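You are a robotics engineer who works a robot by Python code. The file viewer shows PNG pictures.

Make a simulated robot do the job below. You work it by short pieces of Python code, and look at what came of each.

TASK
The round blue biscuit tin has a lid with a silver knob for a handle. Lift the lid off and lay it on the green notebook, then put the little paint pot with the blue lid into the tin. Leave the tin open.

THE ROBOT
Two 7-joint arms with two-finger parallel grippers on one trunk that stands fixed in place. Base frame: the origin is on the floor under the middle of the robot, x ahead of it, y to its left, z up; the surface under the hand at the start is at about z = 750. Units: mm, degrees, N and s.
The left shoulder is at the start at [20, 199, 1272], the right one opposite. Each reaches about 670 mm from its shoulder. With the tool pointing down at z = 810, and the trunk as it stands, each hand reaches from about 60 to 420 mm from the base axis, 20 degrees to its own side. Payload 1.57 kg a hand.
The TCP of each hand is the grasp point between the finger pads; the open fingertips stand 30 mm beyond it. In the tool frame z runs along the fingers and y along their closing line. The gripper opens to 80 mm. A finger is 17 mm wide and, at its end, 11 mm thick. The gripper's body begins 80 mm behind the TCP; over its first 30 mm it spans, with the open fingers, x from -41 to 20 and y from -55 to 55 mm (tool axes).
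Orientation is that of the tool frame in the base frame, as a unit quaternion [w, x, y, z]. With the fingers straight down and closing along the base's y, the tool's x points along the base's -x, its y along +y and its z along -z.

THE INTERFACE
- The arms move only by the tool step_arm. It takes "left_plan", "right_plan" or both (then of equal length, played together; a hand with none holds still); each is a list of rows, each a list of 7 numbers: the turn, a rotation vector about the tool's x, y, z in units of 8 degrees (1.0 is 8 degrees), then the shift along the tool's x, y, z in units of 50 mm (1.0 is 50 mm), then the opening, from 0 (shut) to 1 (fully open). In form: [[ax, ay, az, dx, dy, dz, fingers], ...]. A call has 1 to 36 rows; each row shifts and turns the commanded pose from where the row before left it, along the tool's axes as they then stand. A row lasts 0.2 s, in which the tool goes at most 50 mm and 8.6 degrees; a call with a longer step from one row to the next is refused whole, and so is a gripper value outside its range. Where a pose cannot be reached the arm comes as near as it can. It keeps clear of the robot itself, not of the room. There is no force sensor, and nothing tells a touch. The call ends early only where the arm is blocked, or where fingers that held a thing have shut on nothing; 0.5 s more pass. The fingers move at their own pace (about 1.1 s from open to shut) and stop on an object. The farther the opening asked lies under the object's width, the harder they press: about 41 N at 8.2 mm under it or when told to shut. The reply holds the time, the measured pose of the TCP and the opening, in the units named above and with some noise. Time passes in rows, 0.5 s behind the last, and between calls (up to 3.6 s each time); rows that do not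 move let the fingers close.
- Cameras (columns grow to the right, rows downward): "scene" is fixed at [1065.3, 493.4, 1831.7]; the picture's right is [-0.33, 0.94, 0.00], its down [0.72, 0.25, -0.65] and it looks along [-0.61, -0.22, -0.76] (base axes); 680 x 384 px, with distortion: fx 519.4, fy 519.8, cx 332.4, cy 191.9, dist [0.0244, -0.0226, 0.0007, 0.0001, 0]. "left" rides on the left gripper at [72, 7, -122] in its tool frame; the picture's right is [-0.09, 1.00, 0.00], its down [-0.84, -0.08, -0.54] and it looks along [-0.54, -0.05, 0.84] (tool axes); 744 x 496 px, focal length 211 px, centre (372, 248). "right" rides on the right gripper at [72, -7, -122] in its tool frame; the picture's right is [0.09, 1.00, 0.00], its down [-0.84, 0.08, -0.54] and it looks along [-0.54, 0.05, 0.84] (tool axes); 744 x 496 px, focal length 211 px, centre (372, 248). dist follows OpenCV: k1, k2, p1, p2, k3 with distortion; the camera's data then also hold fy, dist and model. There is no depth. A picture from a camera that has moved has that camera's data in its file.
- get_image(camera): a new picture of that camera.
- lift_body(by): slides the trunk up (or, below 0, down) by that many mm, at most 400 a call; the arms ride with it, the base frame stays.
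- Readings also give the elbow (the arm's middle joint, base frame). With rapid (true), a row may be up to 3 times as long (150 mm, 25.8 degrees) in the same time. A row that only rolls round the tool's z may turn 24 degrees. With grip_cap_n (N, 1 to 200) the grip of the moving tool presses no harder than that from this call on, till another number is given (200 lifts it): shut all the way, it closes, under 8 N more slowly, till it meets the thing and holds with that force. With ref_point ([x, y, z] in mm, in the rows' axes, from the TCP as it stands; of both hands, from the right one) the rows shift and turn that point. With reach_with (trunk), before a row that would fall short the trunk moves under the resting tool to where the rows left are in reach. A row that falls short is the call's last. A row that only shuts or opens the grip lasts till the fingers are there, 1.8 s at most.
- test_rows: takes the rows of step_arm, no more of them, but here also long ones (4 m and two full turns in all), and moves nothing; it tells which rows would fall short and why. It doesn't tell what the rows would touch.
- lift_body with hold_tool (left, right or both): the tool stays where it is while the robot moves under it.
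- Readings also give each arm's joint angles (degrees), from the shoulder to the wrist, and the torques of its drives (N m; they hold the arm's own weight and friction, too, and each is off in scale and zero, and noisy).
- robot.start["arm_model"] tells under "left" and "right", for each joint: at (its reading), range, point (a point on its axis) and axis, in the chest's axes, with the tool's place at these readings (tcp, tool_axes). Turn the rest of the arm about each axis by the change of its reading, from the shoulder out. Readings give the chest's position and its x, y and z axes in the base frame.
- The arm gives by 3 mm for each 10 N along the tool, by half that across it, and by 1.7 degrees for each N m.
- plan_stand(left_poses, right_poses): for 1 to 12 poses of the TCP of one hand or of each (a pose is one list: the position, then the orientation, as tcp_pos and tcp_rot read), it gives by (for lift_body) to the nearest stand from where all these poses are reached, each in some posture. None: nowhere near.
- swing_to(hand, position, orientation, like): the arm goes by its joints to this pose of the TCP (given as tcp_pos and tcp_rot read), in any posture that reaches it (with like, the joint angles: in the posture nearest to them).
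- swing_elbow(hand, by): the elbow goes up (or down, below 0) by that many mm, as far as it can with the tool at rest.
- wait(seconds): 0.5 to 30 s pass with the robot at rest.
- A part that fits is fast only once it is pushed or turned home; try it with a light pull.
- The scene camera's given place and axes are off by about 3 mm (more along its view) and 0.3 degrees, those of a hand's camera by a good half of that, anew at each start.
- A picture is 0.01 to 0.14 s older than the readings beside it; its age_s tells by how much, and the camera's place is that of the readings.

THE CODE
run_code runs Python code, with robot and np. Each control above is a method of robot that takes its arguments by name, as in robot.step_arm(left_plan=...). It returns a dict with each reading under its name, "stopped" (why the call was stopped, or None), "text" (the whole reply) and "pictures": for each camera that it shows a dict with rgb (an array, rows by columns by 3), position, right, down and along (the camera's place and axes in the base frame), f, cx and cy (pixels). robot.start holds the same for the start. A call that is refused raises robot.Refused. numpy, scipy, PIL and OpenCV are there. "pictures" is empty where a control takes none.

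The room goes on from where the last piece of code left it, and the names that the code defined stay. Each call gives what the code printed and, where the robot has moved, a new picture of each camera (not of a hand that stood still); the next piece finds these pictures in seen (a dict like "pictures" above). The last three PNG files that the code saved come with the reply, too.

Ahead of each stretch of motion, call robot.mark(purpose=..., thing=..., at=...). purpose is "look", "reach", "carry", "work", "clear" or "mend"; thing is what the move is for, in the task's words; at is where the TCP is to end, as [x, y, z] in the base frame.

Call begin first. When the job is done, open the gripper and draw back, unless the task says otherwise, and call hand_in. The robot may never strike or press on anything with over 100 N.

Request:
begin()

```text
The code runs in /workdir/runs/start0.
t: 0.0
left_tcp_pos: [272.7, 374.1, 1108.9]
left_tcp_rot: [0.0, 0.0, 1.0, 0.001]
left_width: 80.0
left_joint angles: [-21.8, 98.2, 27.1, 108.6, 98.8, -92.4, 22.2]
left_joint torques: [4.32, 7.2, 3.59, 0.23, -0.01, -0.01, -0.02]
left_elbow: [57.4, 432.9, 1304.6]
right_tcp_pos: [293.8, 18.3, 1098.2]
right_tcp_rot: [0.0, 0.0, 1.0, 0.0]
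right_width: 80.1
right_joint angles: [86.8, 5.6, -78.0, 94.0, 87.6, -101.9, 87.9]
right_joint torques: [9.36, 0.23, 5.39, 0.02, 0.0, -0.02, -0.03]
right_elbow: [260.3, -198.1, 1263.4]
trunk travel left (down, up): [-647.0, 593.0]
chest position: [0.1, 0.8, 1273.1]
chest axes: [[1.0, 0.0, 0.0], [0.0, 1.0, 0.0], [0.0, 0.0, 1.0]]
at 0 s; pictures: scene, right, left
```

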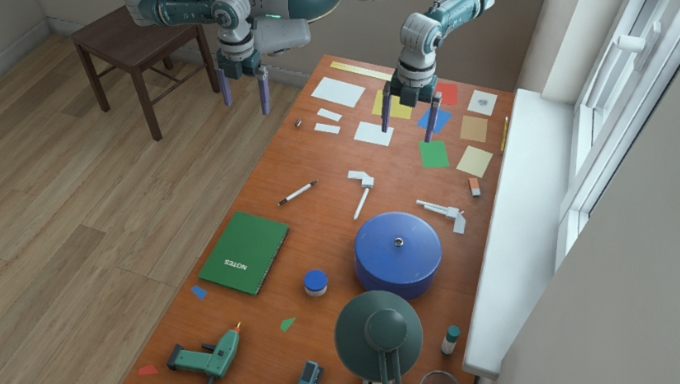

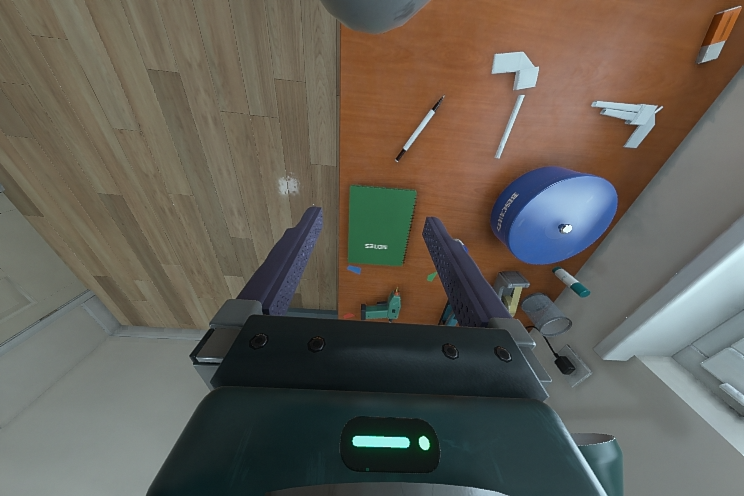

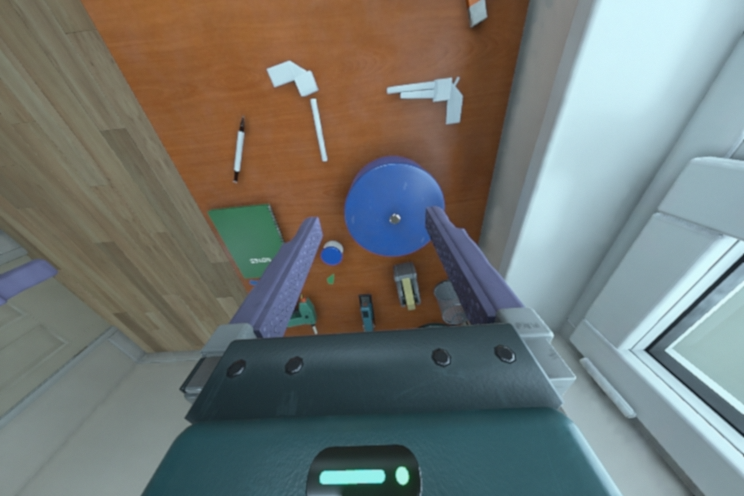

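```python
from PIL import Image
import cv2
S=robot.start
print(S.keys())
for k,p in S['pictures'].items():
    print(k,{a:b for a,b in p.items() if a!='rgb'})
print(S['arm_model'])
def crop(p,box,name,sc=5):
    im=Image.fromarray(p['rgb']).crop(box); im=im.resize((im.width*sc,im.height*sc),Image.BICUBIC); im.save(name)
P0=S['pictures']
crop(P0['scene'],(180,170,480,384),'a.png',4)
crop(P0['left'],(290,140,490,340),'b.png',5)
crop(P0['right'],(330,140,640,340),'c.png',4)
```

```text
dict_keys(['stopped', 'text', 't', 'left_tcp_pos', 'left_tcp_rot', 'left_width', 'left_joint angles', 'left_joint torques', 'left_elbow', 'right_tcp_pos', 'right_tcp_rot', 'right_width', 'right_joint angles', 'right_joint torques', 'right_elbow', 'trunk travel left (down, up)', 'chest position', 'chest axes', 'pictures', 'arm_model'])
scene {'position': array([1065.3,  493.4, 1831.7]), 'right': array([-0.3341,  0.9425,  0.    ]), 'down': array([ 0.7186,  0.2548, -0.647 ]), 'along': array([-0.6099, -0.2162, -0.7625]), 'f': 519.4, 'cx': 332.4, 'cy': 191.9, 'fy': 519.8, 'dist': array([ 0.0244, -0.0226,  0.0007,  0.0001,  0.    ]), 'model': 'radial', 'age_s': 0.028}
right {'position': array([ 221.5,   10. , 1219.6]), 'right': array([-9.200e-02,  9.957e-01,  3.000e-04]), 'down': array([0.837 , 0.0772, 0.5417]), 'along': array([ 0.5394,  0.05  , -0.8406]), 'f': 210.7, 'cx': 372.0, 'cy': 248.0, 'age_s': 0.04}
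left {'position': array([ 200.8,  382. , 1230.5]), 'right': array([ 0.0924,  0.9957, -0.001 ]), 'down': array([ 0.8371, -0.0772,  0.5416]), 'along': array([ 0.5392, -0.0509, -0.8406]), 'f': 210.7, 'cx': 372.0, 'cy': 248.0, 'age_s': 0.05}
{'left': {'at': [-21.8, 98.17, 27.14, 108.59, 98.82, -92.42, 22.22], 'range': [[-66.0, 170.0], [-23.0, 147.0], [-147.0, 147.0], [2.0, 144.0], [-164.0, 164.0], [-115.0, 115.0], [-172.0, 172.0]], 'point': [[20.0, 137.8, 0.0], [20.0, 198.9, 0.0], [23.8, 270.0, 9.5], [58.7, 434.0, 33.9], [133.6, 431.4, 40.9], [272.6, 374.8, 47.2], [272.6, 374.8, -7.8]], 'axis': [[0.0, -1.0, 0.0], [0.9285, 0.0, -0.3713], [-0.0528, -0.9899, -0.1319], [0.0965, 0.1264, -0.9873], [-0.9253, 0.377, -0.0422], [-0.3773, -0.9261, -0.0002], [-0.0001, -0.0001, 1.0]], 'slides': [False, False, False, False, False, False, False], 'tcp': [272.6, 374.8, -162.8], 'tool_axes': [[-1.0, -0.001, -0.0001], [-0.001, 1.0, 0.0001], [0.0001, 0.0001, -1.0]]}, 'right': {'at': [86.79, 5.57, -78.0, 94.03, 87.58, -101.87, 87.87], 'range': [[-66.0, 170.0], [-23.0, 147.0], [-147.0, 147.0], [2.0, 144.0], [-164.0, 164.0], [-115.0, 115.0], [-172.0, 172.0]], 'point': [[20.0, -137.8, 0.0], [20.0, -198.9, 0.0], [91.3, -205.9, -4.0], [260.5, -196.6, -8.0], [289.2, -128.3, 5.4], [294.7, 18.5, 36.3], [294.7, 18.5, -18.7]], 'axis': [[0.0, -1.0, 0.0], [-0.0559, 0.0, -0.9984], [0.9937, -0.097, -0.0557], [0.0345, -0.207, 0.9777], [0.0363, 0.9779, 0.2057], [0.9993, -0.0371, 0.0], [0.0, 0.0001, -1.0]], 'slides': [False, False, False, False, False, False, False], 'tcp': [294.7, 18.6, -173.7], 'tool_axes': [[-1.0, 0.0, 0.0], [0.0, 1.0, 0.0001], [0.0, 0.0001, -1.0]]}}
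at 0 s; pictures: a.png, b.png, c.png
```

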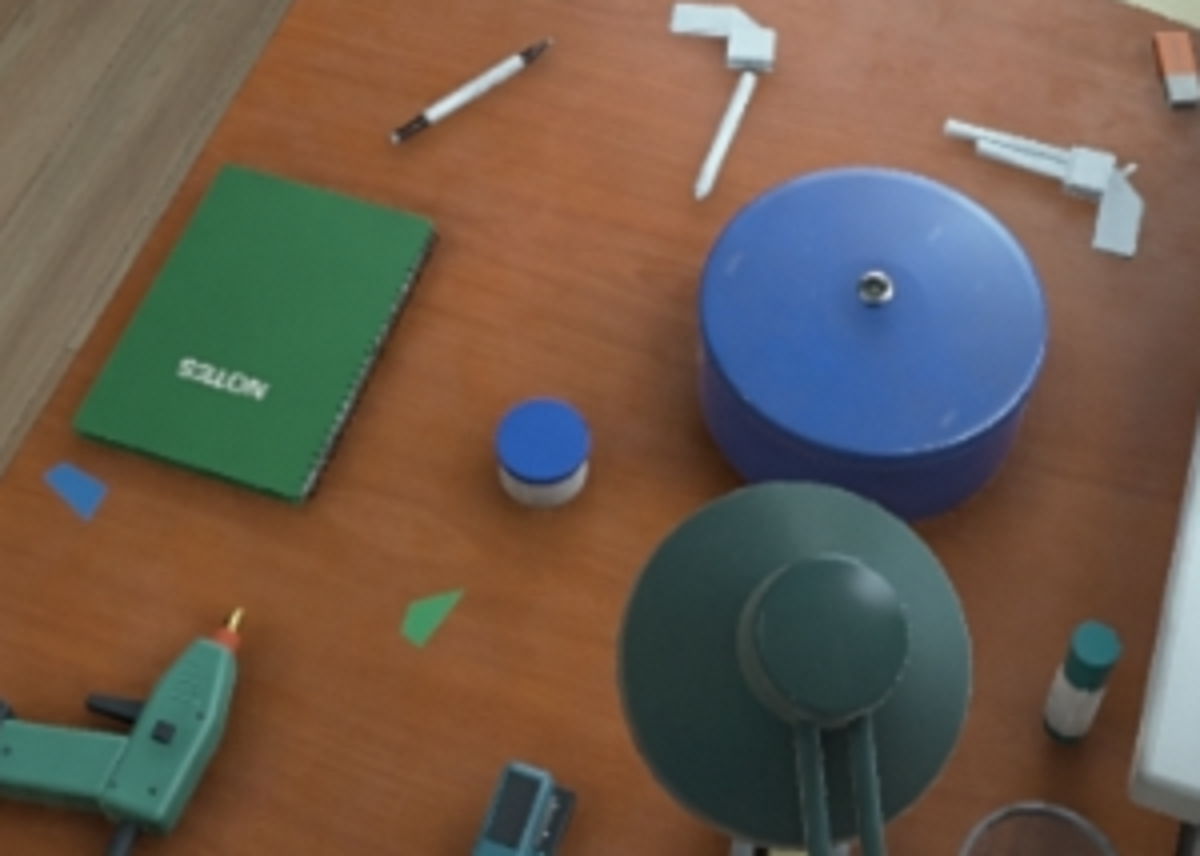

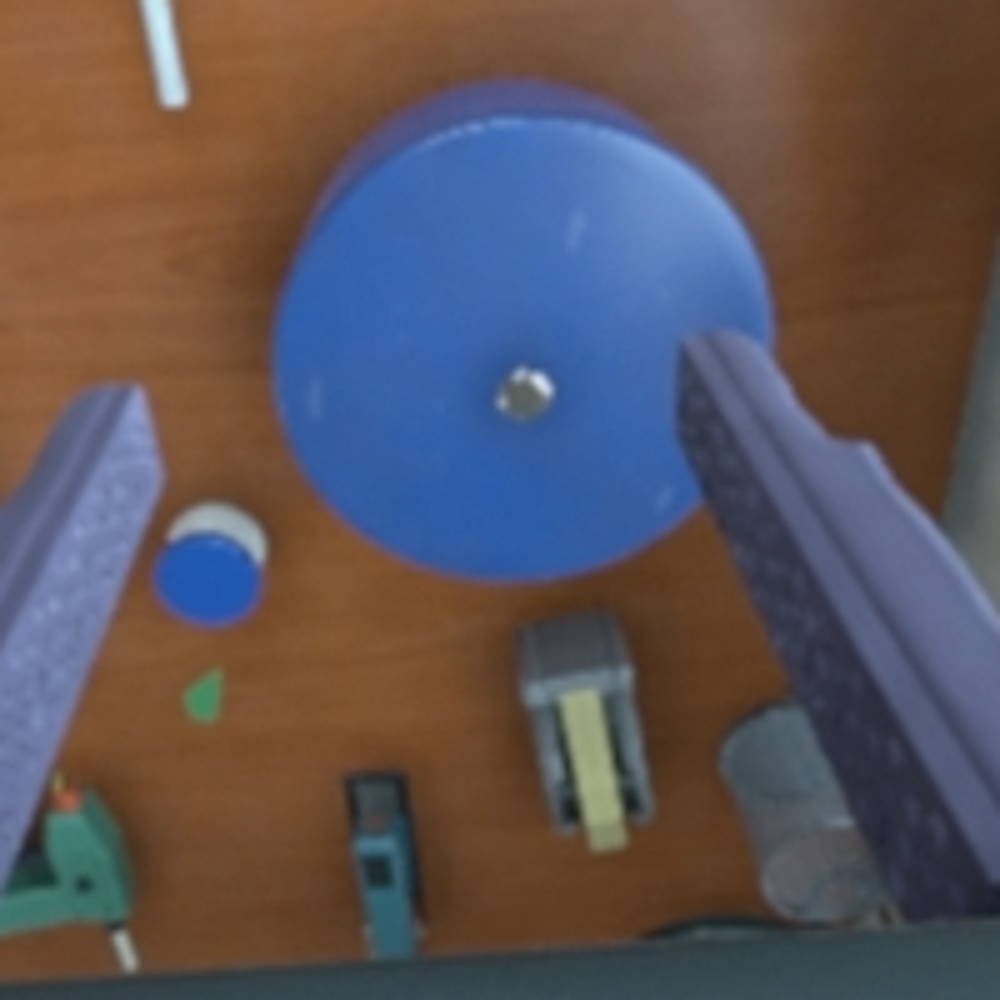

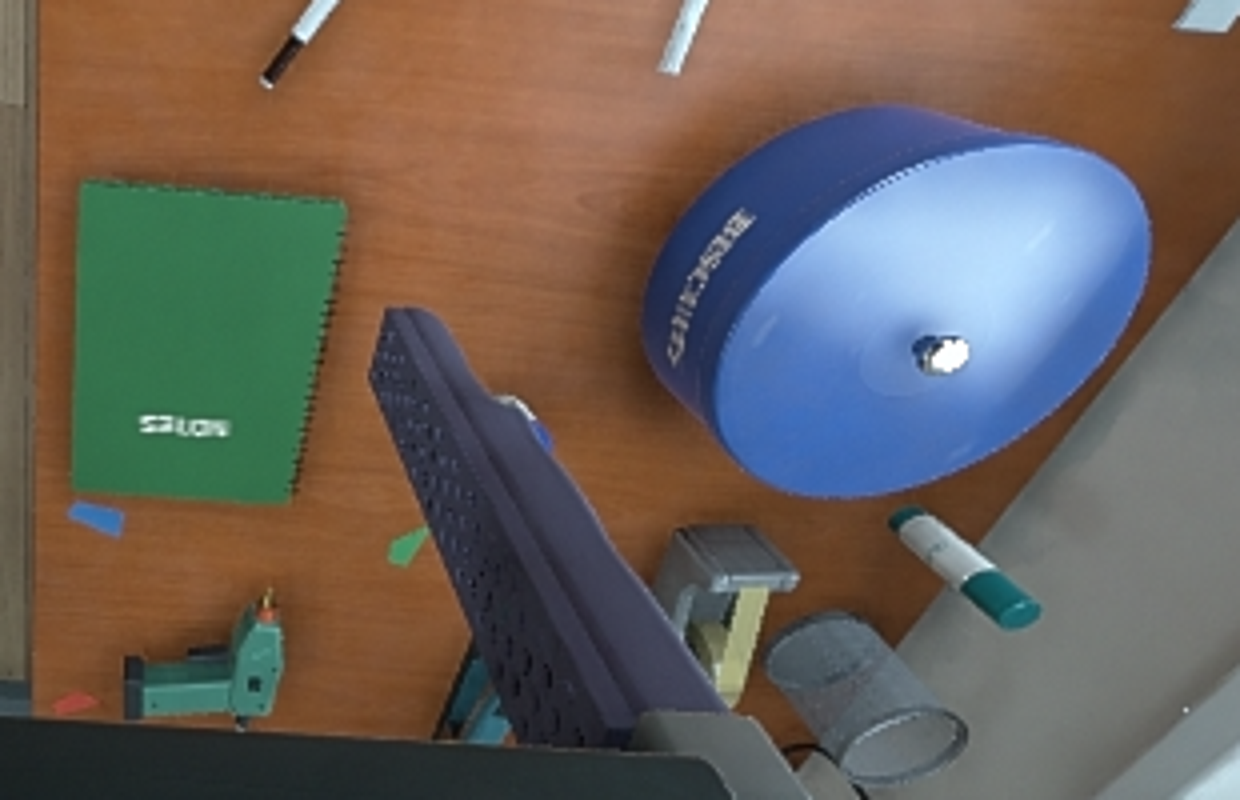

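```python
from scipy.spatial.transform import Rotation as R
from scipy.optimize import least_squares
def ray(p,u,v):
    if 'dist' in p:
        K=np.array([[p['f'],0,p['cx']],[0,p['fy'],p['cy']],[0,0,1]])
        x,y=cv2.undistortPoints(np.array([[[u,v]]],float),K,np.array(p['dist'])).ravel()
    else: x,y=(u-p['cx'])/p['f'],(v-p['cy'])/p['f']
    d=x*np.array(p['right'])+y*np.array(p['down'])+np.array(p['along'])
    return np.array(p['position'],float),d/np.linalg.norm(d)
def proj(p,X):
    X=np.atleast_2d(X)-p['position']
    c=np.stack([X@p['right'],X@p['down'],X@p['along']],1)
    if 'dist' in p:
        K=np.array([[p['f'],0,p['cx']],[0,p['fy'],p['cy']],[0,0,1]])
        return cv2.projectPoints(c,np.zeros(3),np.zeros(3),K,np.array(p['dist']))[0].reshape(-1,2)
    return np.stack([c[:,0]/c[:,2]*p['f']+p['cx'],c[:,1]/c[:,2]*p['f']+p['cy']],1)
def tri(*obs):
    A=np.zeros((3,3));b=np.zeros(3);rs=[]
    for p,u,v in obs:
        o,d=ray(p,u,v);M=np.eye(3)-np.outer(d,d);A+=M;b+=M@o;rs.append((o,M))
    X=np.linalg.solve(A,b)
    return X.round(1),[round(np.linalg.norm(M@(X-o)),1) for o,M in rs]
def onz(p,u,v,z):
    o,d=ray(p,u,v);return (o+d*(z-o[2])/d[2]).round(1)
sc,le,ri=P0['scene'],P0['left'],P0['right']
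fa=lambda x,y:(sc,180+x/4-.5,170+y/4-.5)
fb=lambda x,y:(le,290+x/5-.5,140+y/5-.5)
fc=lambda x,y:(ri,330+x/4-.5,140+y/4-.5)
print('knob',tri(fa(875,287),fb(524,397),fc(947,356)))
print('pot',tri(fa(543,438),fb(208,580)))
print('nb1',tri(fa(225,165),fc(82,181),(le,209,210)))
print('nb2',tri(fa(435,222),fc(347,203),(le,270,204)))
print('nb3',tri(fa(303,497),fc(290,504)))
print('nb4',tri(fa(76,428),fc(73,490)))
print('green scrap',tri(fa(464,590),fb(220,668)))
print('blue scrap',tri(fa(88,520),fc(122,538)))
print('stick',tri(fa(702,195),fb(174,105),fc(668,72)))
print('pen',tri(fa(394,138),fc(266,83)))
Image.fromarray(sc['rgb']).resize((1700,960),Image.BICUBIC).save('a.png')
Image.fromarray(le['rgb']).resize((1488,992),Image.BICUBIC).save('b.png')
Image.fromarray(ri['rgb']).resize((1488,992),Image.BICUBIC).save('c.png')
```

```text
knob (array([376.2, 407. , 855.8]), [np.float64(2.3), np.float64(2.4), np.float64(3.0)])
pot (array([494.5, 249.8, 792.9]), [np.float64(0.5), np.float64(0.5)])
nb1 (array([357.7, -24.3, 762.6]), [np.float64(2.4), np.float64(1.0), np.float64(3.1)])
nb2 (array([356.1, 122.9, 762.1]), [np.float64(3.6), np.float64(2.8), np.float64(5.1)])
nb3 (array([561.8, 124.6, 764.3]), [np.float64(1.3), np.float64(1.3)])
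nb4 (array([564. , -22.2, 763.4]), [np.float64(1.7), np.float64(1.7)])
green scrap (array([580.9, 233.8, 756.5]), [np.float64(0.3), np.float64(0.3)])
blue scrap (array([611.2,  11.7, 754.2]), [np.float64(0.0), np.float64(0.0)])
stick (array([274.9, 273.1, 758.7]), [np.float64(2.9), np.float64(1.6), np.float64(2.8)])
pen (array([298.2,  67.4, 762.3]), [np.float64(1.3), np.float64(1.3)])
at 0 s; pictures: a.png, b.png, c.png
```

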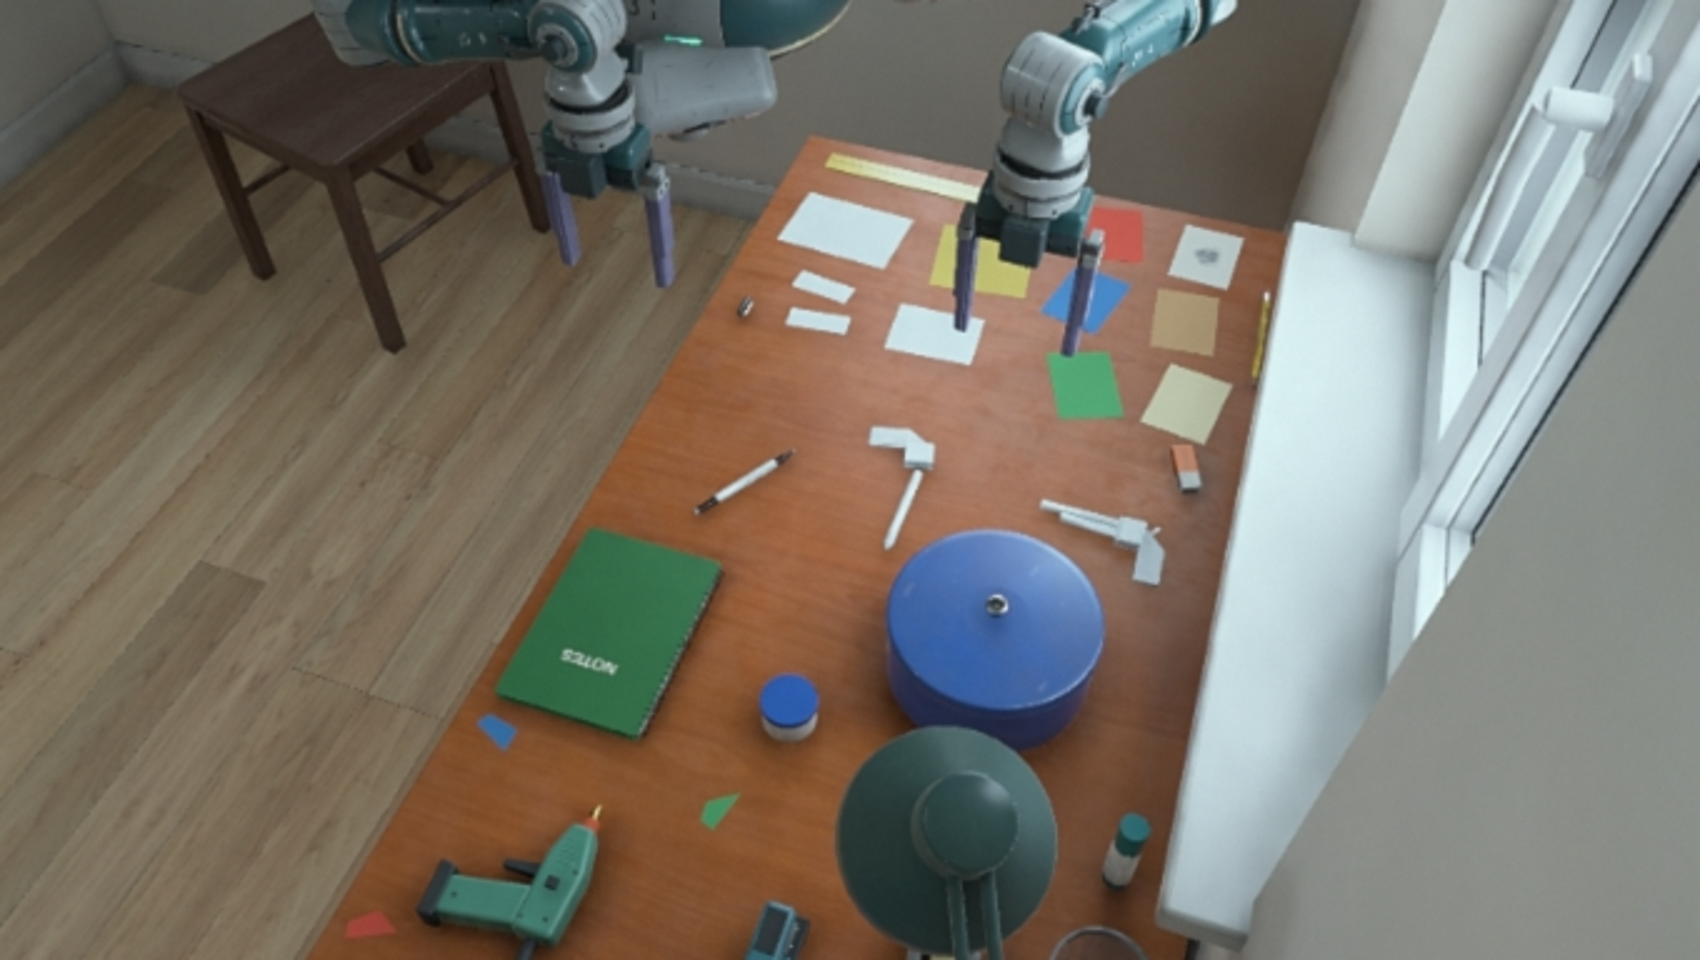

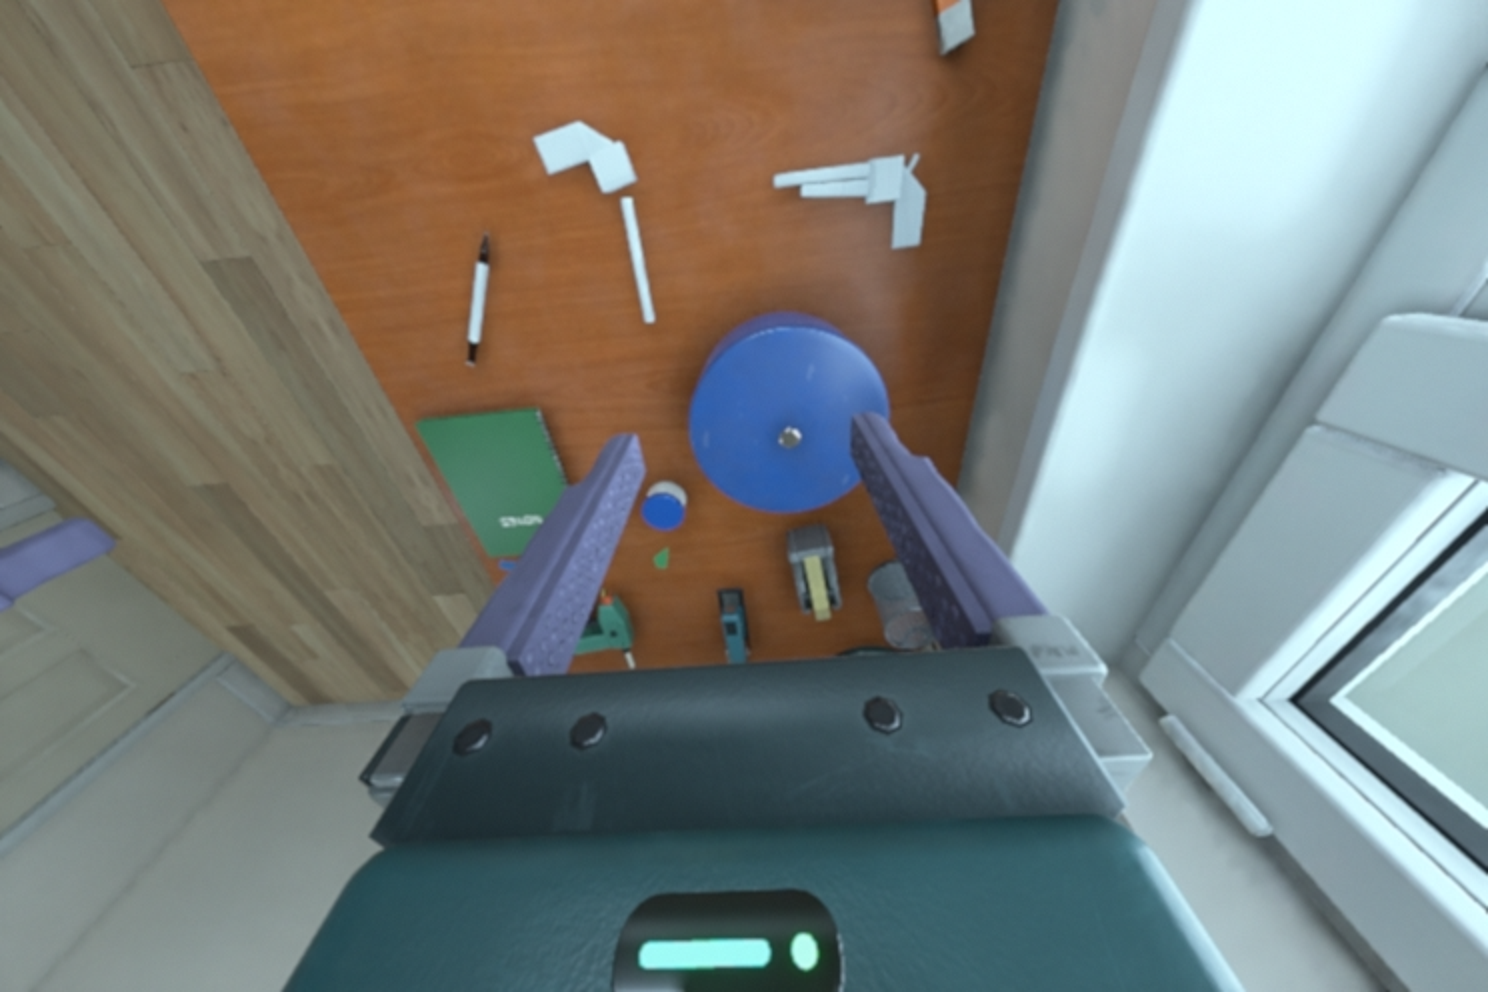

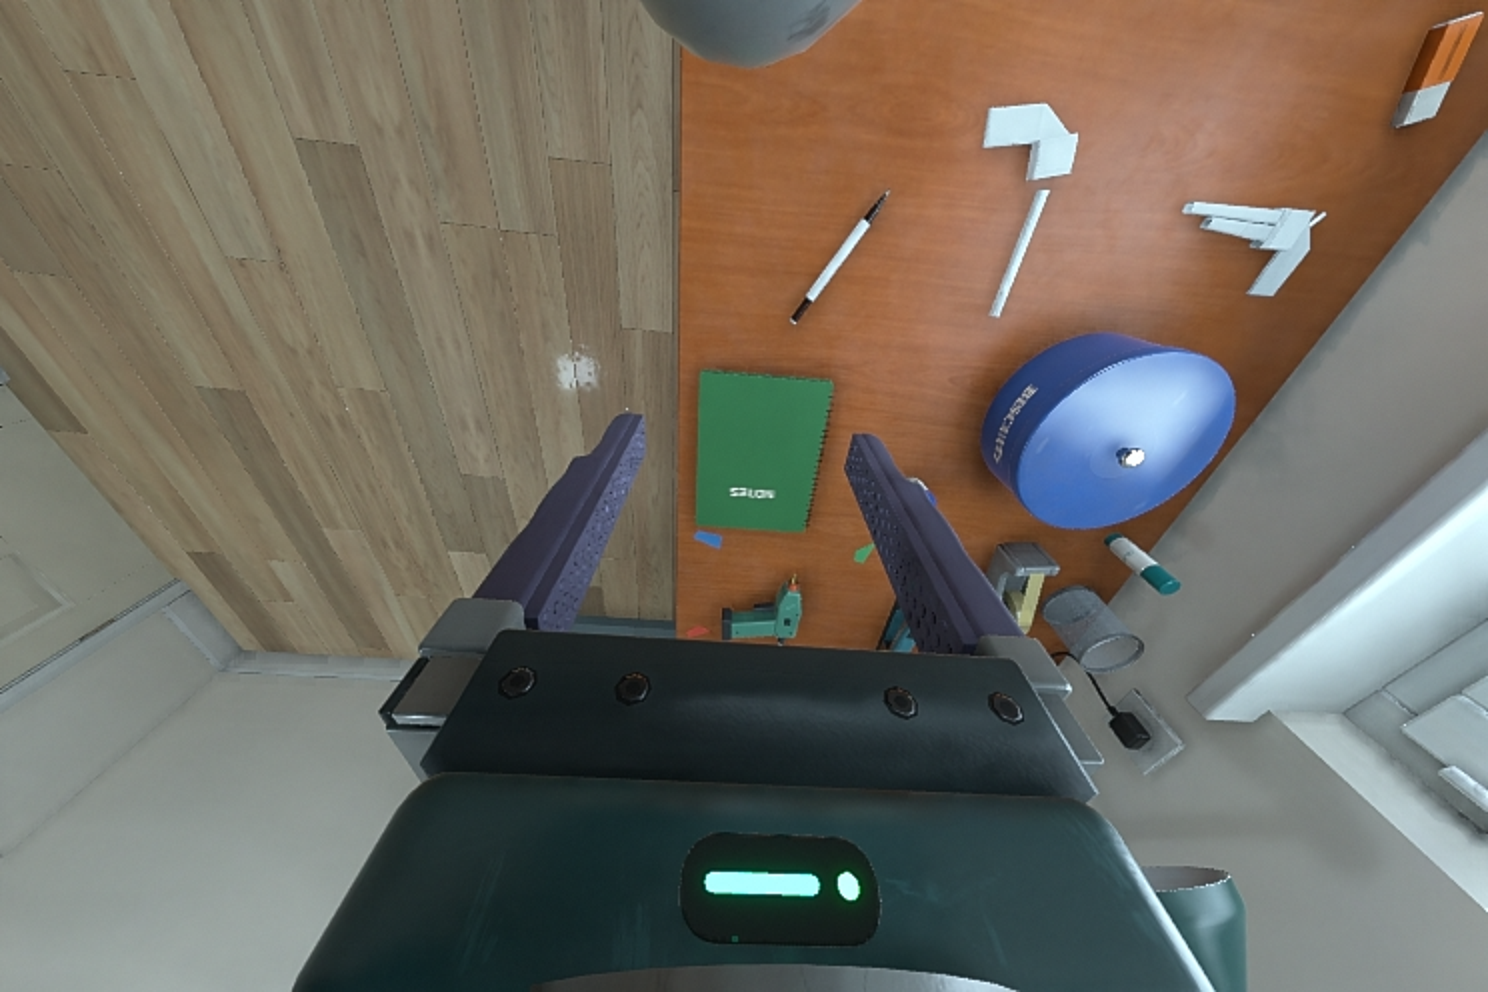

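```python
def fitcircle(obs,x0,fixz=None):
    def res(x):
        z=x[3] if fixz is None else fixz
        r=[]
        for p,u,v in obs:
            o,d=ray(p,u,v);X=o+d*(z-o[2])/d[2]
            r.append(np.hypot(X[0]-x[0],X[1]-x[1])-x[2])
        return r
    s=least_squares(res,x0);return s.x.round(1),np.round(s.fun,1)
rim=[fa(699,305),fa(730,220),fa(860,167),fa(980,205),fa(1047,320),fa(1010,410),fa(890,457),fa(770,420),
     fb(273,360),fb(330,215),fb(510,120),fb(690,170),fb(772,310),fb(660,535),fb(510,580),fb(350,520),
     fc(716,400),fc(790,255),fc(900,175),fc(1040,142),fc(1150,240),fc(1070,390),fc(830,497),fc(750,470)]
print('rim',fitcircle(rim,[376,407,95,840]))
bot=[fa(720,450),fa(745,480),fa(940,514),fa(1000,470),fb(510,78),fb(400,118),fb(620,107),fc(643,320),fc(690,215),fc(780,135),fc(880,105)]
print('bot',fitcircle(bot,[376,407,95,755]))
pot=[fa(496,440),fa(590,440),fa(543,398),fa(543,478),fb(155,578),fb(262,580),fb(208,535),fb(210,627)]
print('pot',fitcircle(pot,[494,250,25,793]))
g=lambda x,y:(sc,x/2.5-.5,y/2.5-.5)
h=lambda x,y:(ri,x/2-.5,y/2-.5)
lamp=[g(837,840),g(1056,845),g(945,727),g(870,760),g(1025,760),g(880,930),h(1230,876),h(1200,867),h(1160,868),h(1200,887),h(1160,890)]
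print('lamp',fitcircle(lamp,[700,430,80,1100]))
def rot(tilt,yaw):
    # fingers lean forward by tilt along heading yaw
    R0=R.from_quat([0,1,0,0])
    return R.from_euler('z',yaw,degrees=True)*R.from_euler('y',-tilt,degrees=True)*R0
def q(r):
    x,y,z,w=r.as_quat();return [w,x,y,z]
print(rot(20,0).as_matrix().round(2))
for t in (0,10,15,20):
    poses=[[376,407,870]+q(rot(t,15)),[376,407,940]+q(rot(t,15)),[460,50,810]+q(rot(t,-10)),[494,250,795]+q(rot(t,5)),[376,407,800]+q(rot(t,15))]
    try: print(t,robot.plan_stand(left_poses=poses)['text'])
    except Exception as e: print(e)
crop(le,(375,200,415,240),'a.png',20)
crop(ri,(545,210,585,250),'b.png',20)
crop(sc,(380,222,420,262),'c.png',20)
```

```text
rim (array([376. , 406.9,  98.6, 838.4]), array([-0.2,  1.6,  4.1,  4.2,  2.1,  0.4, -0.7, -2. , -1.5, -3. , -2. ,
        0. ,  2.9,  3.5,  2.1, -1.4,  1.9, -0.1, -0.1, -1.2, -4.2, -6.5,
       -0.6,  0.6]))
bot (array([375.9, 407.5,  95.8, 752.4]), array([-0.6, -0.9, -1.5,  1.2,  0.4, -2.5,  0.8,  3. , -0.8,  0.9, -0.1]))
pot (array([494.8, 250.3,  27.1, 794.5]), array([ 0.5, -0.9, -0.6, -1.1, -0.9,  0.5,  1.4,  1.2]))
lamp (array([ 714.5,  439.1,   68.1, 1093.7]), array([ -4.6,   1. ,   2.9,  -4.7,   4.8,   3.9,   5.3,  21. ,  27.4,
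       -23.5, -33.5]))
[[-0.94  0.    0.34]
 [ 0.    1.    0.  ]
 [-0.34  0.   -0.94]]
0 by: None
10 by: None
15 by: -200.0
20 by: -200.0
at 0 s; pictures: scene, a.png, b.png, c.png
```

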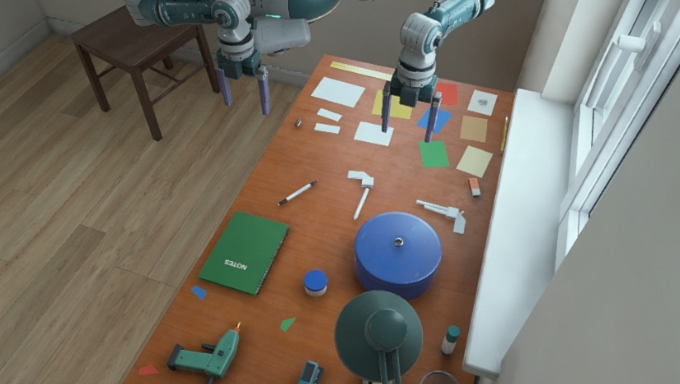

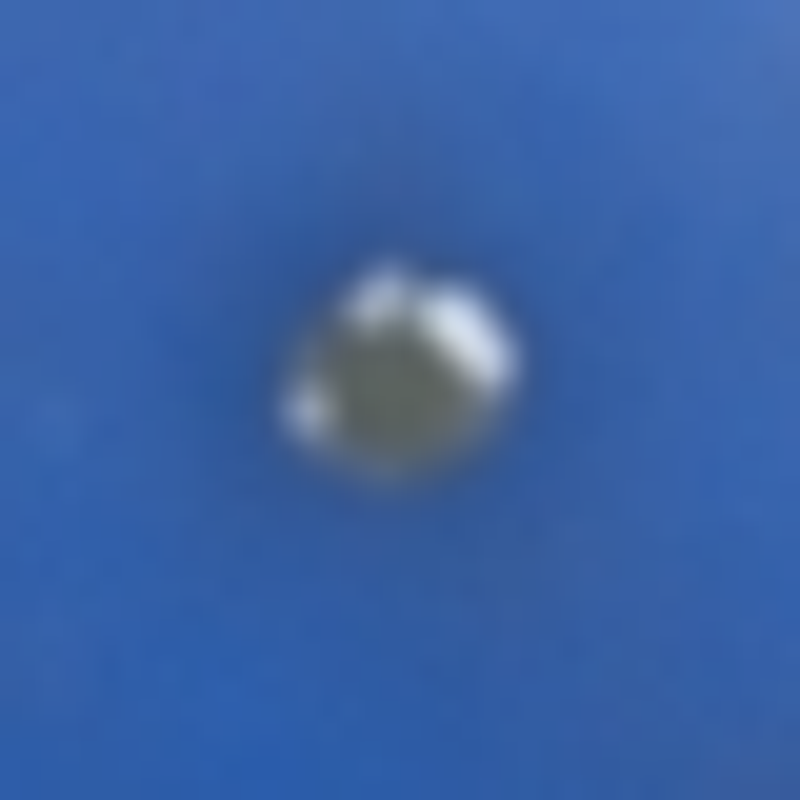

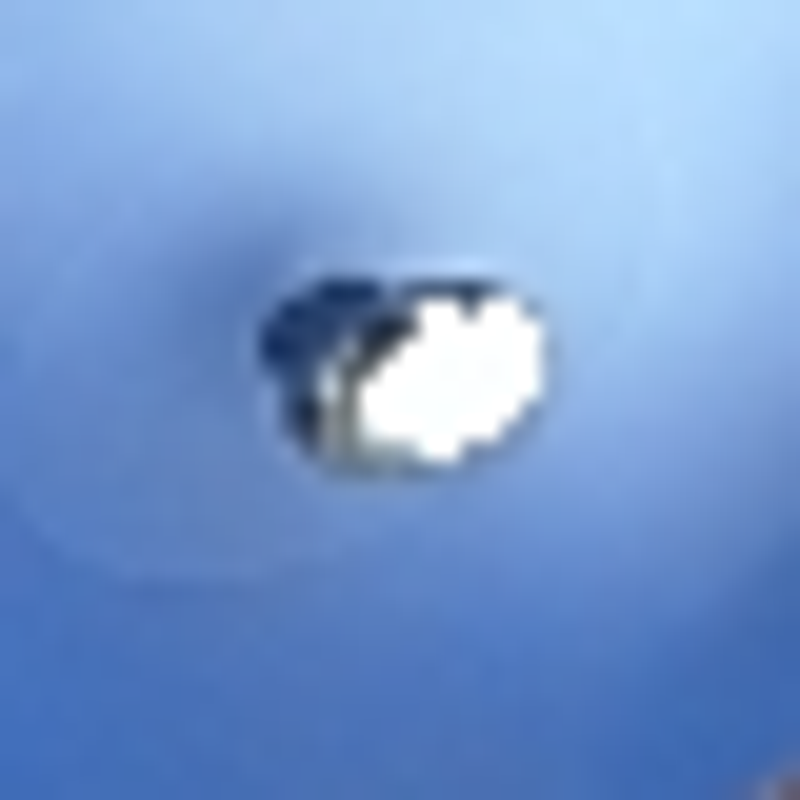

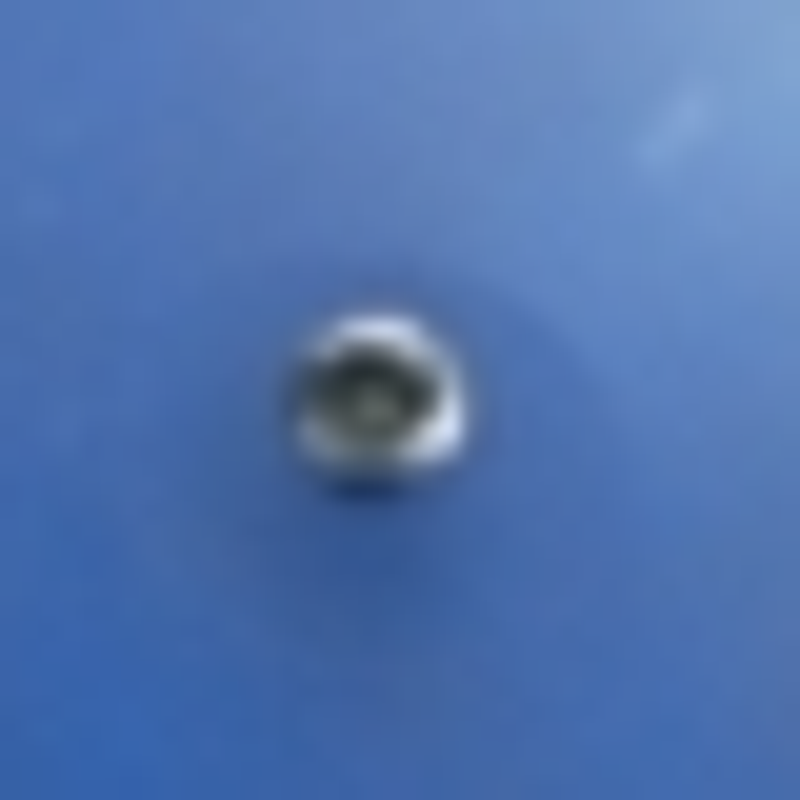

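```python
crop(sc,(120,0,360,130),'a.png',6)
crop(ri,(290,0,460,80),'b.png',7)
print(proj(sc,np.array([[0,0,z] for z in range(700,1400,100)],float)).round(0))
for z in (900,1000,1050,1100,1150):
    print(z,onz(ri,375,33,z),onz(ri,322,0,z),onz(ri,430,0,z),proj(sc,onz(ri,375,33,z)).round(0))
```

```text
[[297. 141.]
 [296. 117.]
 [294.  90.]
 [292.  60.]
 [289.  26.]
 [287. -11.]
 [283. -54.]]
900 [149.    6.7 900. ] [129.8 -49.9 900. ] [119.6  60.4 900. ] [[275. 124.]]
1000 [ 171.7    7.7 1000. ] [ 158.5  -31.2 1000. ] [ 151.5   44.6 1000. ] [[268. 100.]]
1050 [ 183.     8.2 1050. ] [ 172.9  -21.8 1050. ] [ 167.4   36.8 1050. ] [[264.  86.]]
1100 [ 194.4    8.7 1100. ] [ 187.2  -12.4 1100. ] [ 183.4   28.9 1100. ] [[260.  72.]]
1150 [ 205.7    9.3 1150. ] [ 201.5   -3.  1150. ] [ 199.3   21.  1150. ] [[256.  56.]]
at 0 s; pictures: a.png, b.png
```

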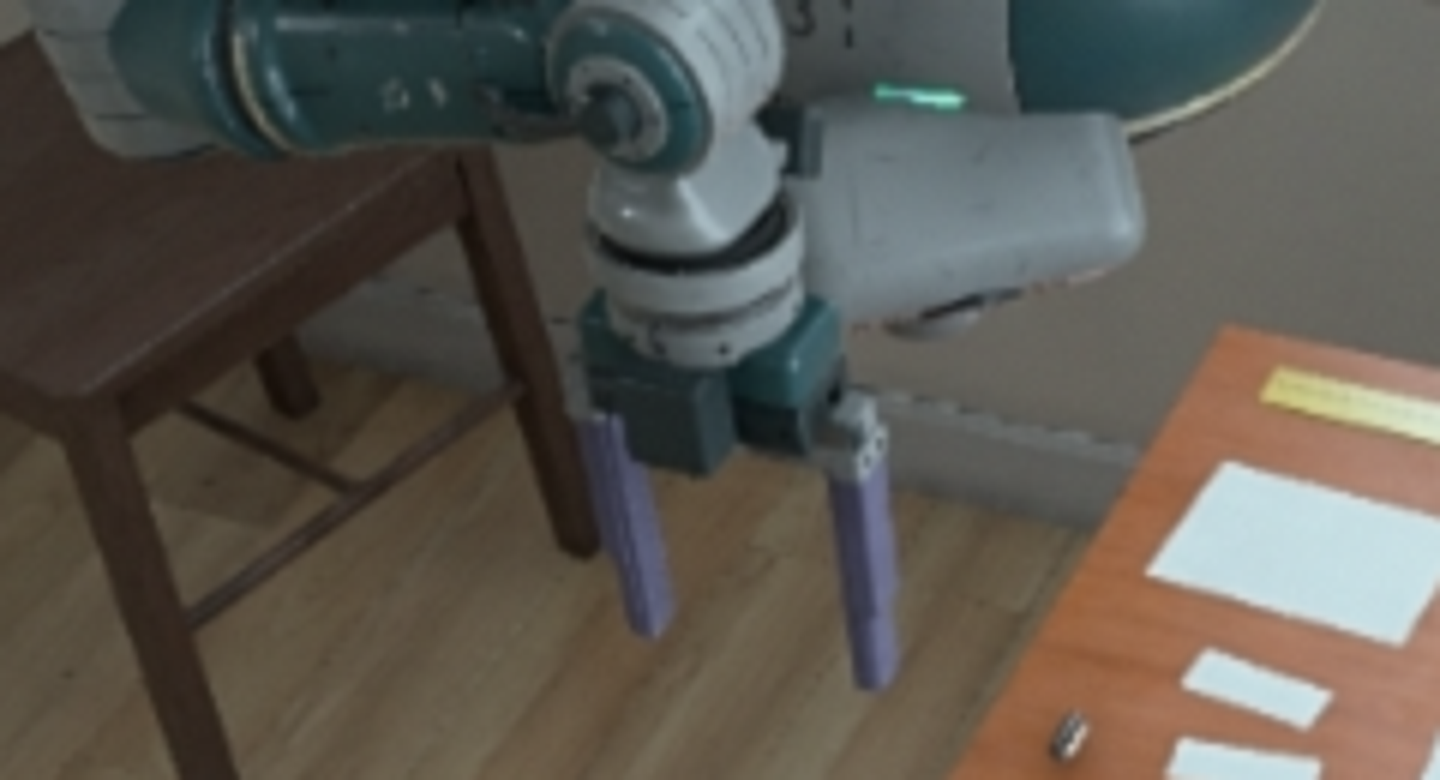

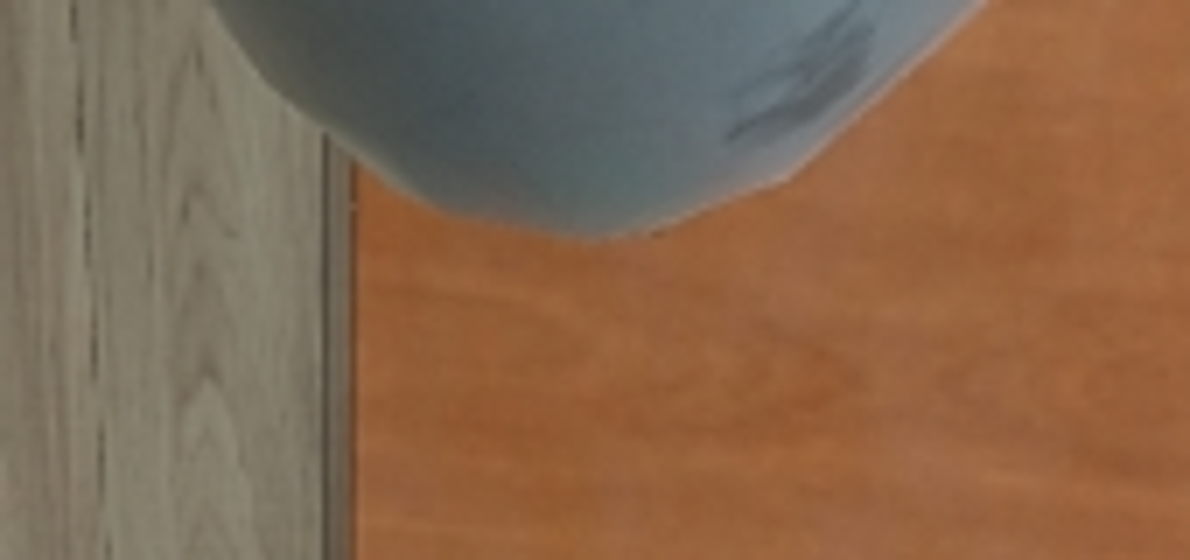

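```python
def fk(m,qd):
    T=np.eye(4);pts=[]
    for a,p,dq in zip(m['axis'],m['point'],np.array(qd)-m['at']):
        pts.append((T@np.r_[p,1])[:3])
        Rm=R.from_rotvec(np.radians(dq)*np.array(a)).as_matrix();A=np.eye(4);A[:3,:3]=Rm;A[:3,3]=np.array(p)-Rm@p;T=T@A
    return (T@np.r_[m['tcp'],1])[:3],T[:3,:3]@np.array(m['tool_axes']).T,pts
def ik(m,pos,r,cz,q0):
    lo,hi=np.array(m['range']).T
    def f(x):
        p,Rm,_=fk(m,x);return np.r_[p+[0,0,cz]-pos,300*(R.from_matrix(Rm)*r.inv()).as_rotvec(),0.01*(x-q0)]
    s=least_squares(f,np.clip(q0,lo+3.1,hi-3.1),bounds=(lo+3,hi-3));return s.x,np.linalg.norm(s.fun[:6])
mL=S['arm_model']['left']
for d in (130,170,200):
  for t in (15,20):
    q0=np.array(mL['at']);print('d',d,'tilt',t)
    for pos,yaw in (([371,405,872],20),([371,405,940],20),([455,52,860],-15),([455,52,805],-15),([490,250,790],5),([372,405,795],20)):
        q0,e=ik(mL,np.array(pos),rot(t,yaw),1273-d,q0);print('  ',pos,q0.round(0),round(e,1),(fk(mL,q0)[2][3]+[0,0,1273-d]).round(0))
def pose(rd,h):
    w,x,y,z=rd[h+'_tcp_rot'];return np.array(rd[h+'_tcp_pos'],float),R.from_quat([x,y,z,w])
def rows_from(p,r,seq):
    out=[]
    for p1,r1,g in seq:
        out.append(list(np.degrees((r.inv()*r1).as_rotvec())/8)+list(r.inv().apply(np.array(p1)-p)/50)+[float(g)])
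        p,r=np.array(p1,float),r1
    return [[float(v) for v in o] for o in out]
from math import comb
def bez(pts,r0,r1,n,g,rs=(0,1)):
    pts=np.array(pts,float);k=len(pts)-1
    ts=np.linspace(0,1,400);C=sum(comb(k,i)*(ts**i*(1-ts)**(k-i))[:,None]*pts[i] for i in range(k+1))
    L=np.r_[0,np.cumsum(np.linalg.norm(np.diff(C,axis=0),axis=1))];L/=max(L[-1],1e-9)
    seq=[]
    for i in range(1,n+1):
        u=i/n;s=0.3*u+0.7*(3*u*u-2*u**3)
        w=np.clip((s-rs[0])/(rs[1]-rs[0]),0,1)
        seq.append((np.array([np.interp(s,L,C[:,j]) for j in range(3)]),R.from_rotvec((r1*r0.inv()).as_rotvec()*w)*r0,g))
    return seq
```

```text
d 130 tilt 15
   [371, 405, 872] [-59. 114.  31.  91.  92. -48.  42.] 0.0 [ 126.  412. 1180.]
   [371, 405, 940] [-46. 111.  32.  93.  94. -62.  39.] 0.0 [ 106.  417. 1196.]
   [455, 52, 860] [-63. 144.  46. 109.  88. -39.  55.] 121.2 [ 211.  324. 1220.]
   [455, 52, 805] [-63. 144.  39. 111.  82. -32.  59.] 149.4 [ 210.  326. 1217.]
   [490, 250, 790] [-63. 144.  21.  92. 101. -24.  50.] 98.8 [ 208.  332. 1212.]
   [372, 405, 795] [-63. 137.   0.  89. 119. -14.  36.] 19.7 [ 187.  363. 1199.]
d 130 tilt 20
   [371, 405, 872] [-57. 110.  29.  97.  81. -46.  50.] 0.0 [ 112.  419. 1176.]
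   [371, 405, 940] [-43. 106.  32. 100.  86. -61.  44.] 0.0 [  91.  425. 1186.]
   [455, 52, 860] [-63. 144.  45. 110.  80. -37.  62.] 114.2 [ 211.  325. 1219.]
   [455, 52, 805] [-63. 144.  38. 112.  73. -30.  67.] 143.8 [ 210.  327. 1217.]
   [490, 250, 790] [-63. 144.  20.  94.  88. -21.  62.] 93.2 [ 208.  332. 1211.]
   [372, 405, 795] [-63. 135.   0.  92.  83. -10.  71.] 15.5 [ 183.  367. 1197.]
d 170 tilt 15
   [371, 405, 872] [-50. 112.  30.  93.  94. -56.  40.] 0.0 [ 113.  415. 1152.]
   [371, 405, 940] [-39. 112.  33.  93.  98. -69.  36.] 0.0 [ 101.  416. 1168.]
   [455, 52, 860] [-63. 144.  52. 107.  91. -45.  53.] 104.8 [ 211.  323. 1182.]
   [455, 52, 805] [-63. 144.  44. 109.  86. -37.  56.] 128.3 [ 211.  325. 1179.]
   [490, 250, 790] [-63. 144.  25.  89. 106. -30.  45.] 73.4 [ 209.  330. 1173.]
   [372, 405, 795] [-61. 126.  14.  87. 104. -30.  40.] 0.0 [ 161.  388. 1152.]
d 170 tilt 20
   [371, 405, 872] [-47. 108.  29.  99.  84. -54.  46.] 0.0 [  99.  422. 1145.]
   [371, 405, 940] [-36. 107.  32.  99.  90. -68.  41.] 0.0 [  86.  424. 1158.]
   [455, 52, 860] [-63. 144.  51. 109.  85. -42.  58.] 96.8 [ 211.  323. 1181.]
   [455, 52, 805] [-63. 144.  43. 111.  78. -35.  63.] 121.7 [ 211.  325. 1178.]
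   [490, 250, 790] [-63. 144.  24.  91.  95. -26.  55.] 66.4 [ 209.  331. 1172.]
   [372, 405, 795] [-58. 126.   9.  93.  89. -24.  56.] 0.0 [ 157.  389. 1158.]
d 200 tilt 15
   [371, 405, 872] [-44. 112.  31.  93.  95. -62.  38.] 0.0 [ 106.  416. 1129.]
   [371, 405, 940] [-35. 113.  34.  91. 100. -74.  35.] 0.0 [  99.  413. 1148.]
   [455, 52, 860] [-63. 144.  56. 105.  94. -50.  51.] 95.1 [ 210.  322. 1154.]
   [455, 52, 805] [-63. 144.  48. 108.  89. -41.  54.] 114.6 [ 211.  324. 1150.]
   [490, 250, 790] [-63. 144.  29.  86. 108. -35.  42.] 56.7 [ 210.  329. 1144.]
   [372, 405, 795] [-53. 124.  14.  90. 103. -36.  40.] 0.0 [ 146.  394. 1135.]
d 200 tilt 20
   [371, 405, 872] [-41. 107.  29. 100.  87. -60.  44.] 0.0 [  92.  424. 1121.]
   [371, 405, 940] [-31. 108.  33.  98.  93. -72.  39.] 0.0 [  85.  421. 1138.]
   [455, 52, 860] [-63. 144.  55. 107.  88. -47.  56.] 86.4 [ 211.  322. 1153.]
   [455, 52, 805] [-63. 144.  47. 110.  82. -39.  60.] 107.3 [ 211.  324. 1150.]
   [490, 250, 790] [-63. 144.  28.  88.  99. -31.  50.] 48.5 [ 209.  329. 1144.]
   [372, 405, 795] [-50. 123.   9.  96.  91. -30.  52.] 0.0 [ 139.  397. 1140.]
at 0 s; pictures: none, as the robot has not moved
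```

```python
for d in (130,160,200):
  for t in (15,20):
    q0=np.array([60,45,-50,70,60,-50,30.]);print('d',d,'tilt',t)
    for pos,yaw in (([371,405,872],20),([371,405,940],20),([455,52,860],-15),([455,52,805],-15),([490,250,790],5),([372,405,795],20)):
        q0,e=ik(mL,np.array(pos),rot(t,yaw),1273-d,q0);print('  ',pos,q0.round(0),round(e,1),(fk(mL,q0)[2][3]+[0,0,1273-d]).round(0))
print('sill',tri(g(1160,905),h(1203,718)), tri(g(1160,925),h(1188,697)))
pL,rL=pose(S,'left')
seq=bez([pL,[355,400,1090]],rL,rot(18,20),6,0.6)+bez([[355,400,1090],[371,405,1030]],rot(18,20),rot(18,20),3,0.6)+bez([[371,405,1030],[371,405,1100],[455,52,1100],[455,52,965]],rot(18,20),rot(18,-15),16,0.6)
print(robot.test_rows(left_plan=rows_from(pL,rL,seq))['text'])
```

```text
d 130 tilt 15
   [371, 405, 872] [ 51.  72. -56.  91.  70. -74.  37.] 0.0 [ 101.  420. 1095.]
   [371, 405, 940] [ 59.  74. -52.  93.  73. -87.  36.] 0.0 [ 103.  423. 1113.]
   [455, 52, 860] [ 68.  12. -71.  67.  56. -82.  36.] 0.0 [ 245.  223. 1060.]
   [455, 52, 805] [ 62.   9. -73.  59.  53. -73.  34.] 0.0 [ 236.  211. 1038.]
   [490, 250, 790] [ 62.  26. -66.  45.  59. -65.  23.] 0.0 [ 223.  283. 1045.]
   [372, 405, 795] [ 47.  67. -66.  81.  67. -60.  37.] 0.0 [ 112.  409. 1072.]
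d 130 tilt 20
   [371, 405, 872] [ 48.  76. -57.  97.  66. -68.  42.] 0.0 [  88.  426. 1101.]
   [371, 405, 940] [ 57.  78. -52. 100.  72. -80.  40.] 0.0 [  87.  429. 1118.]
   [455, 52, 860] [ 66.  15. -72.  75.  52. -79.  41.] 0.0 [ 240.  238. 1053.]
   [455, 52, 805] [ 60.  13. -75.  67.  48. -70.  39.] 0.0 [ 231.  228. 1031.]
   [490, 250, 790] [ 59.  31. -68.  56.  55. -62.  31.] 0.0 [ 210.  303. 1039.]
   [372, 405, 795] [ 45.  70. -68.  87.  61. -54.  44.] 0.0 [ 102.  415. 1076.]
d 160 tilt 15
   [371, 405, 872] [ 54.  74. -54.  93.  72. -79.  37.] 0.0 [ 101.  422. 1074.]
   [371, 405, 940] [ 64.  73. -51.  93.  74. -93.  35.] 0.0 [ 107.  422. 1089.]
   [455, 52, 860] [ 71.  12. -69.  69.  57. -86.  37.] 0.0 [ 249.  225. 1043.]
   [455, 52, 805] [ 65.  11. -72.  64.  54. -78.  35.] 0.0 [ 241.  218. 1019.]
   [490, 250, 790] [ 64.  30. -66.  53.  59. -71.  26.] 0.0 [ 222.  296. 1025.]
   [372, 405, 795] [ 50.  70. -65.  86.  69. -64.  38.] 0.0 [ 108.  415. 1055.]
d 160 tilt 20
   [371, 405, 872] [ 52.  77. -55.  99.  69. -73.  41.] 0.0 [  87.  428. 1080.]
   [371, 405, 940] [ 61.  77. -50.  99.  73. -87.  39.] 0.0 [  91.  428. 1093.]
   [455, 52, 860] [ 69.  16. -70.  78.  54. -83.  41.] 0.0 [ 244.  241. 1036.]
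   [455, 52, 805] [ 63.  14. -73.  72.  50. -75.  40.] 0.0 [ 236.  235. 1013.]
   [490, 250, 790] [ 61.  34. -67.  63.  56. -67.  32.] 0.0 [ 210.  314. 1019.]
   [372, 405, 795] [ 49.  73. -67.  92.  64. -58.  44.] 0.0 [  97.  421. 1060.]
d 200 tilt 15
   [371, 405, 872] [ 60.  74. -52.  93.  74. -87.  36.] 0.0 [ 103.  423. 1043.]
   [371, 405, 940] [  71.   71.  -49.   91.   75. -101.   34.] 0.0 [ 117.  419. 1058.]
   [455, 52, 860] [ 75.  12. -67.  71.  60. -91.  37.] 0.0 [ 253.  226. 1021.]
   [455, 52, 805] [ 69.  12. -70.  68.  56. -84.  36.] 0.0 [246. 224. 995.]
   [490, 250, 790] [ 67.  32. -64.  59.  60. -78.  28.] 0.0 [222. 307. 999.]
   [372, 405, 795] [ 55.  73. -63.  90.  71. -71.  38.] 0.0 [ 103.  420. 1029.]
d 200 tilt 20
   [371, 405, 872] [ 57.  78. -52. 100.  72. -81.  40.] 0.0 [  87.  429. 1048.]
   [371, 405, 940] [ 68.  75. -48.  98.  74. -95.  37.] 0.0 [ 100.  425. 1059.]
   [455, 52, 860] [ 73.  16. -67.  79.  57. -89.  41.] 0.0 [ 249.  241. 1014.]
   [455, 52, 805] [ 67.  16. -71.  76.  52. -81.  41.] 0.0 [242. 239. 988.]
   [490, 250, 790] [ 64.  37. -64.  68.  57. -74.  33.] 0.0 [211. 323. 994.]
   [372, 405, 795] [ 54.  76. -65.  96.  67. -65.  43.] 0.0 [  91.  426. 1034.]
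sill (array([649.5, 585.5, 948.5]), [np.float64(2.7), np.float64(2.7)]) (array([650.5, 591.6, 921.6]), [np.float64(1.8), np.float64(1.8)])
left hand would fall short: row 14, 15, 16, 17, 18, 19, 20, 21, 22, 23, 24, 25 (row 14: the arm would meet the robot's body; short by 20.0 mm and 2.0 degrees; another posture of the arm reaches the last pose; with reach_with the robot looks for a place from which the rows are in reach)
at 0 s; pictures: scene
```

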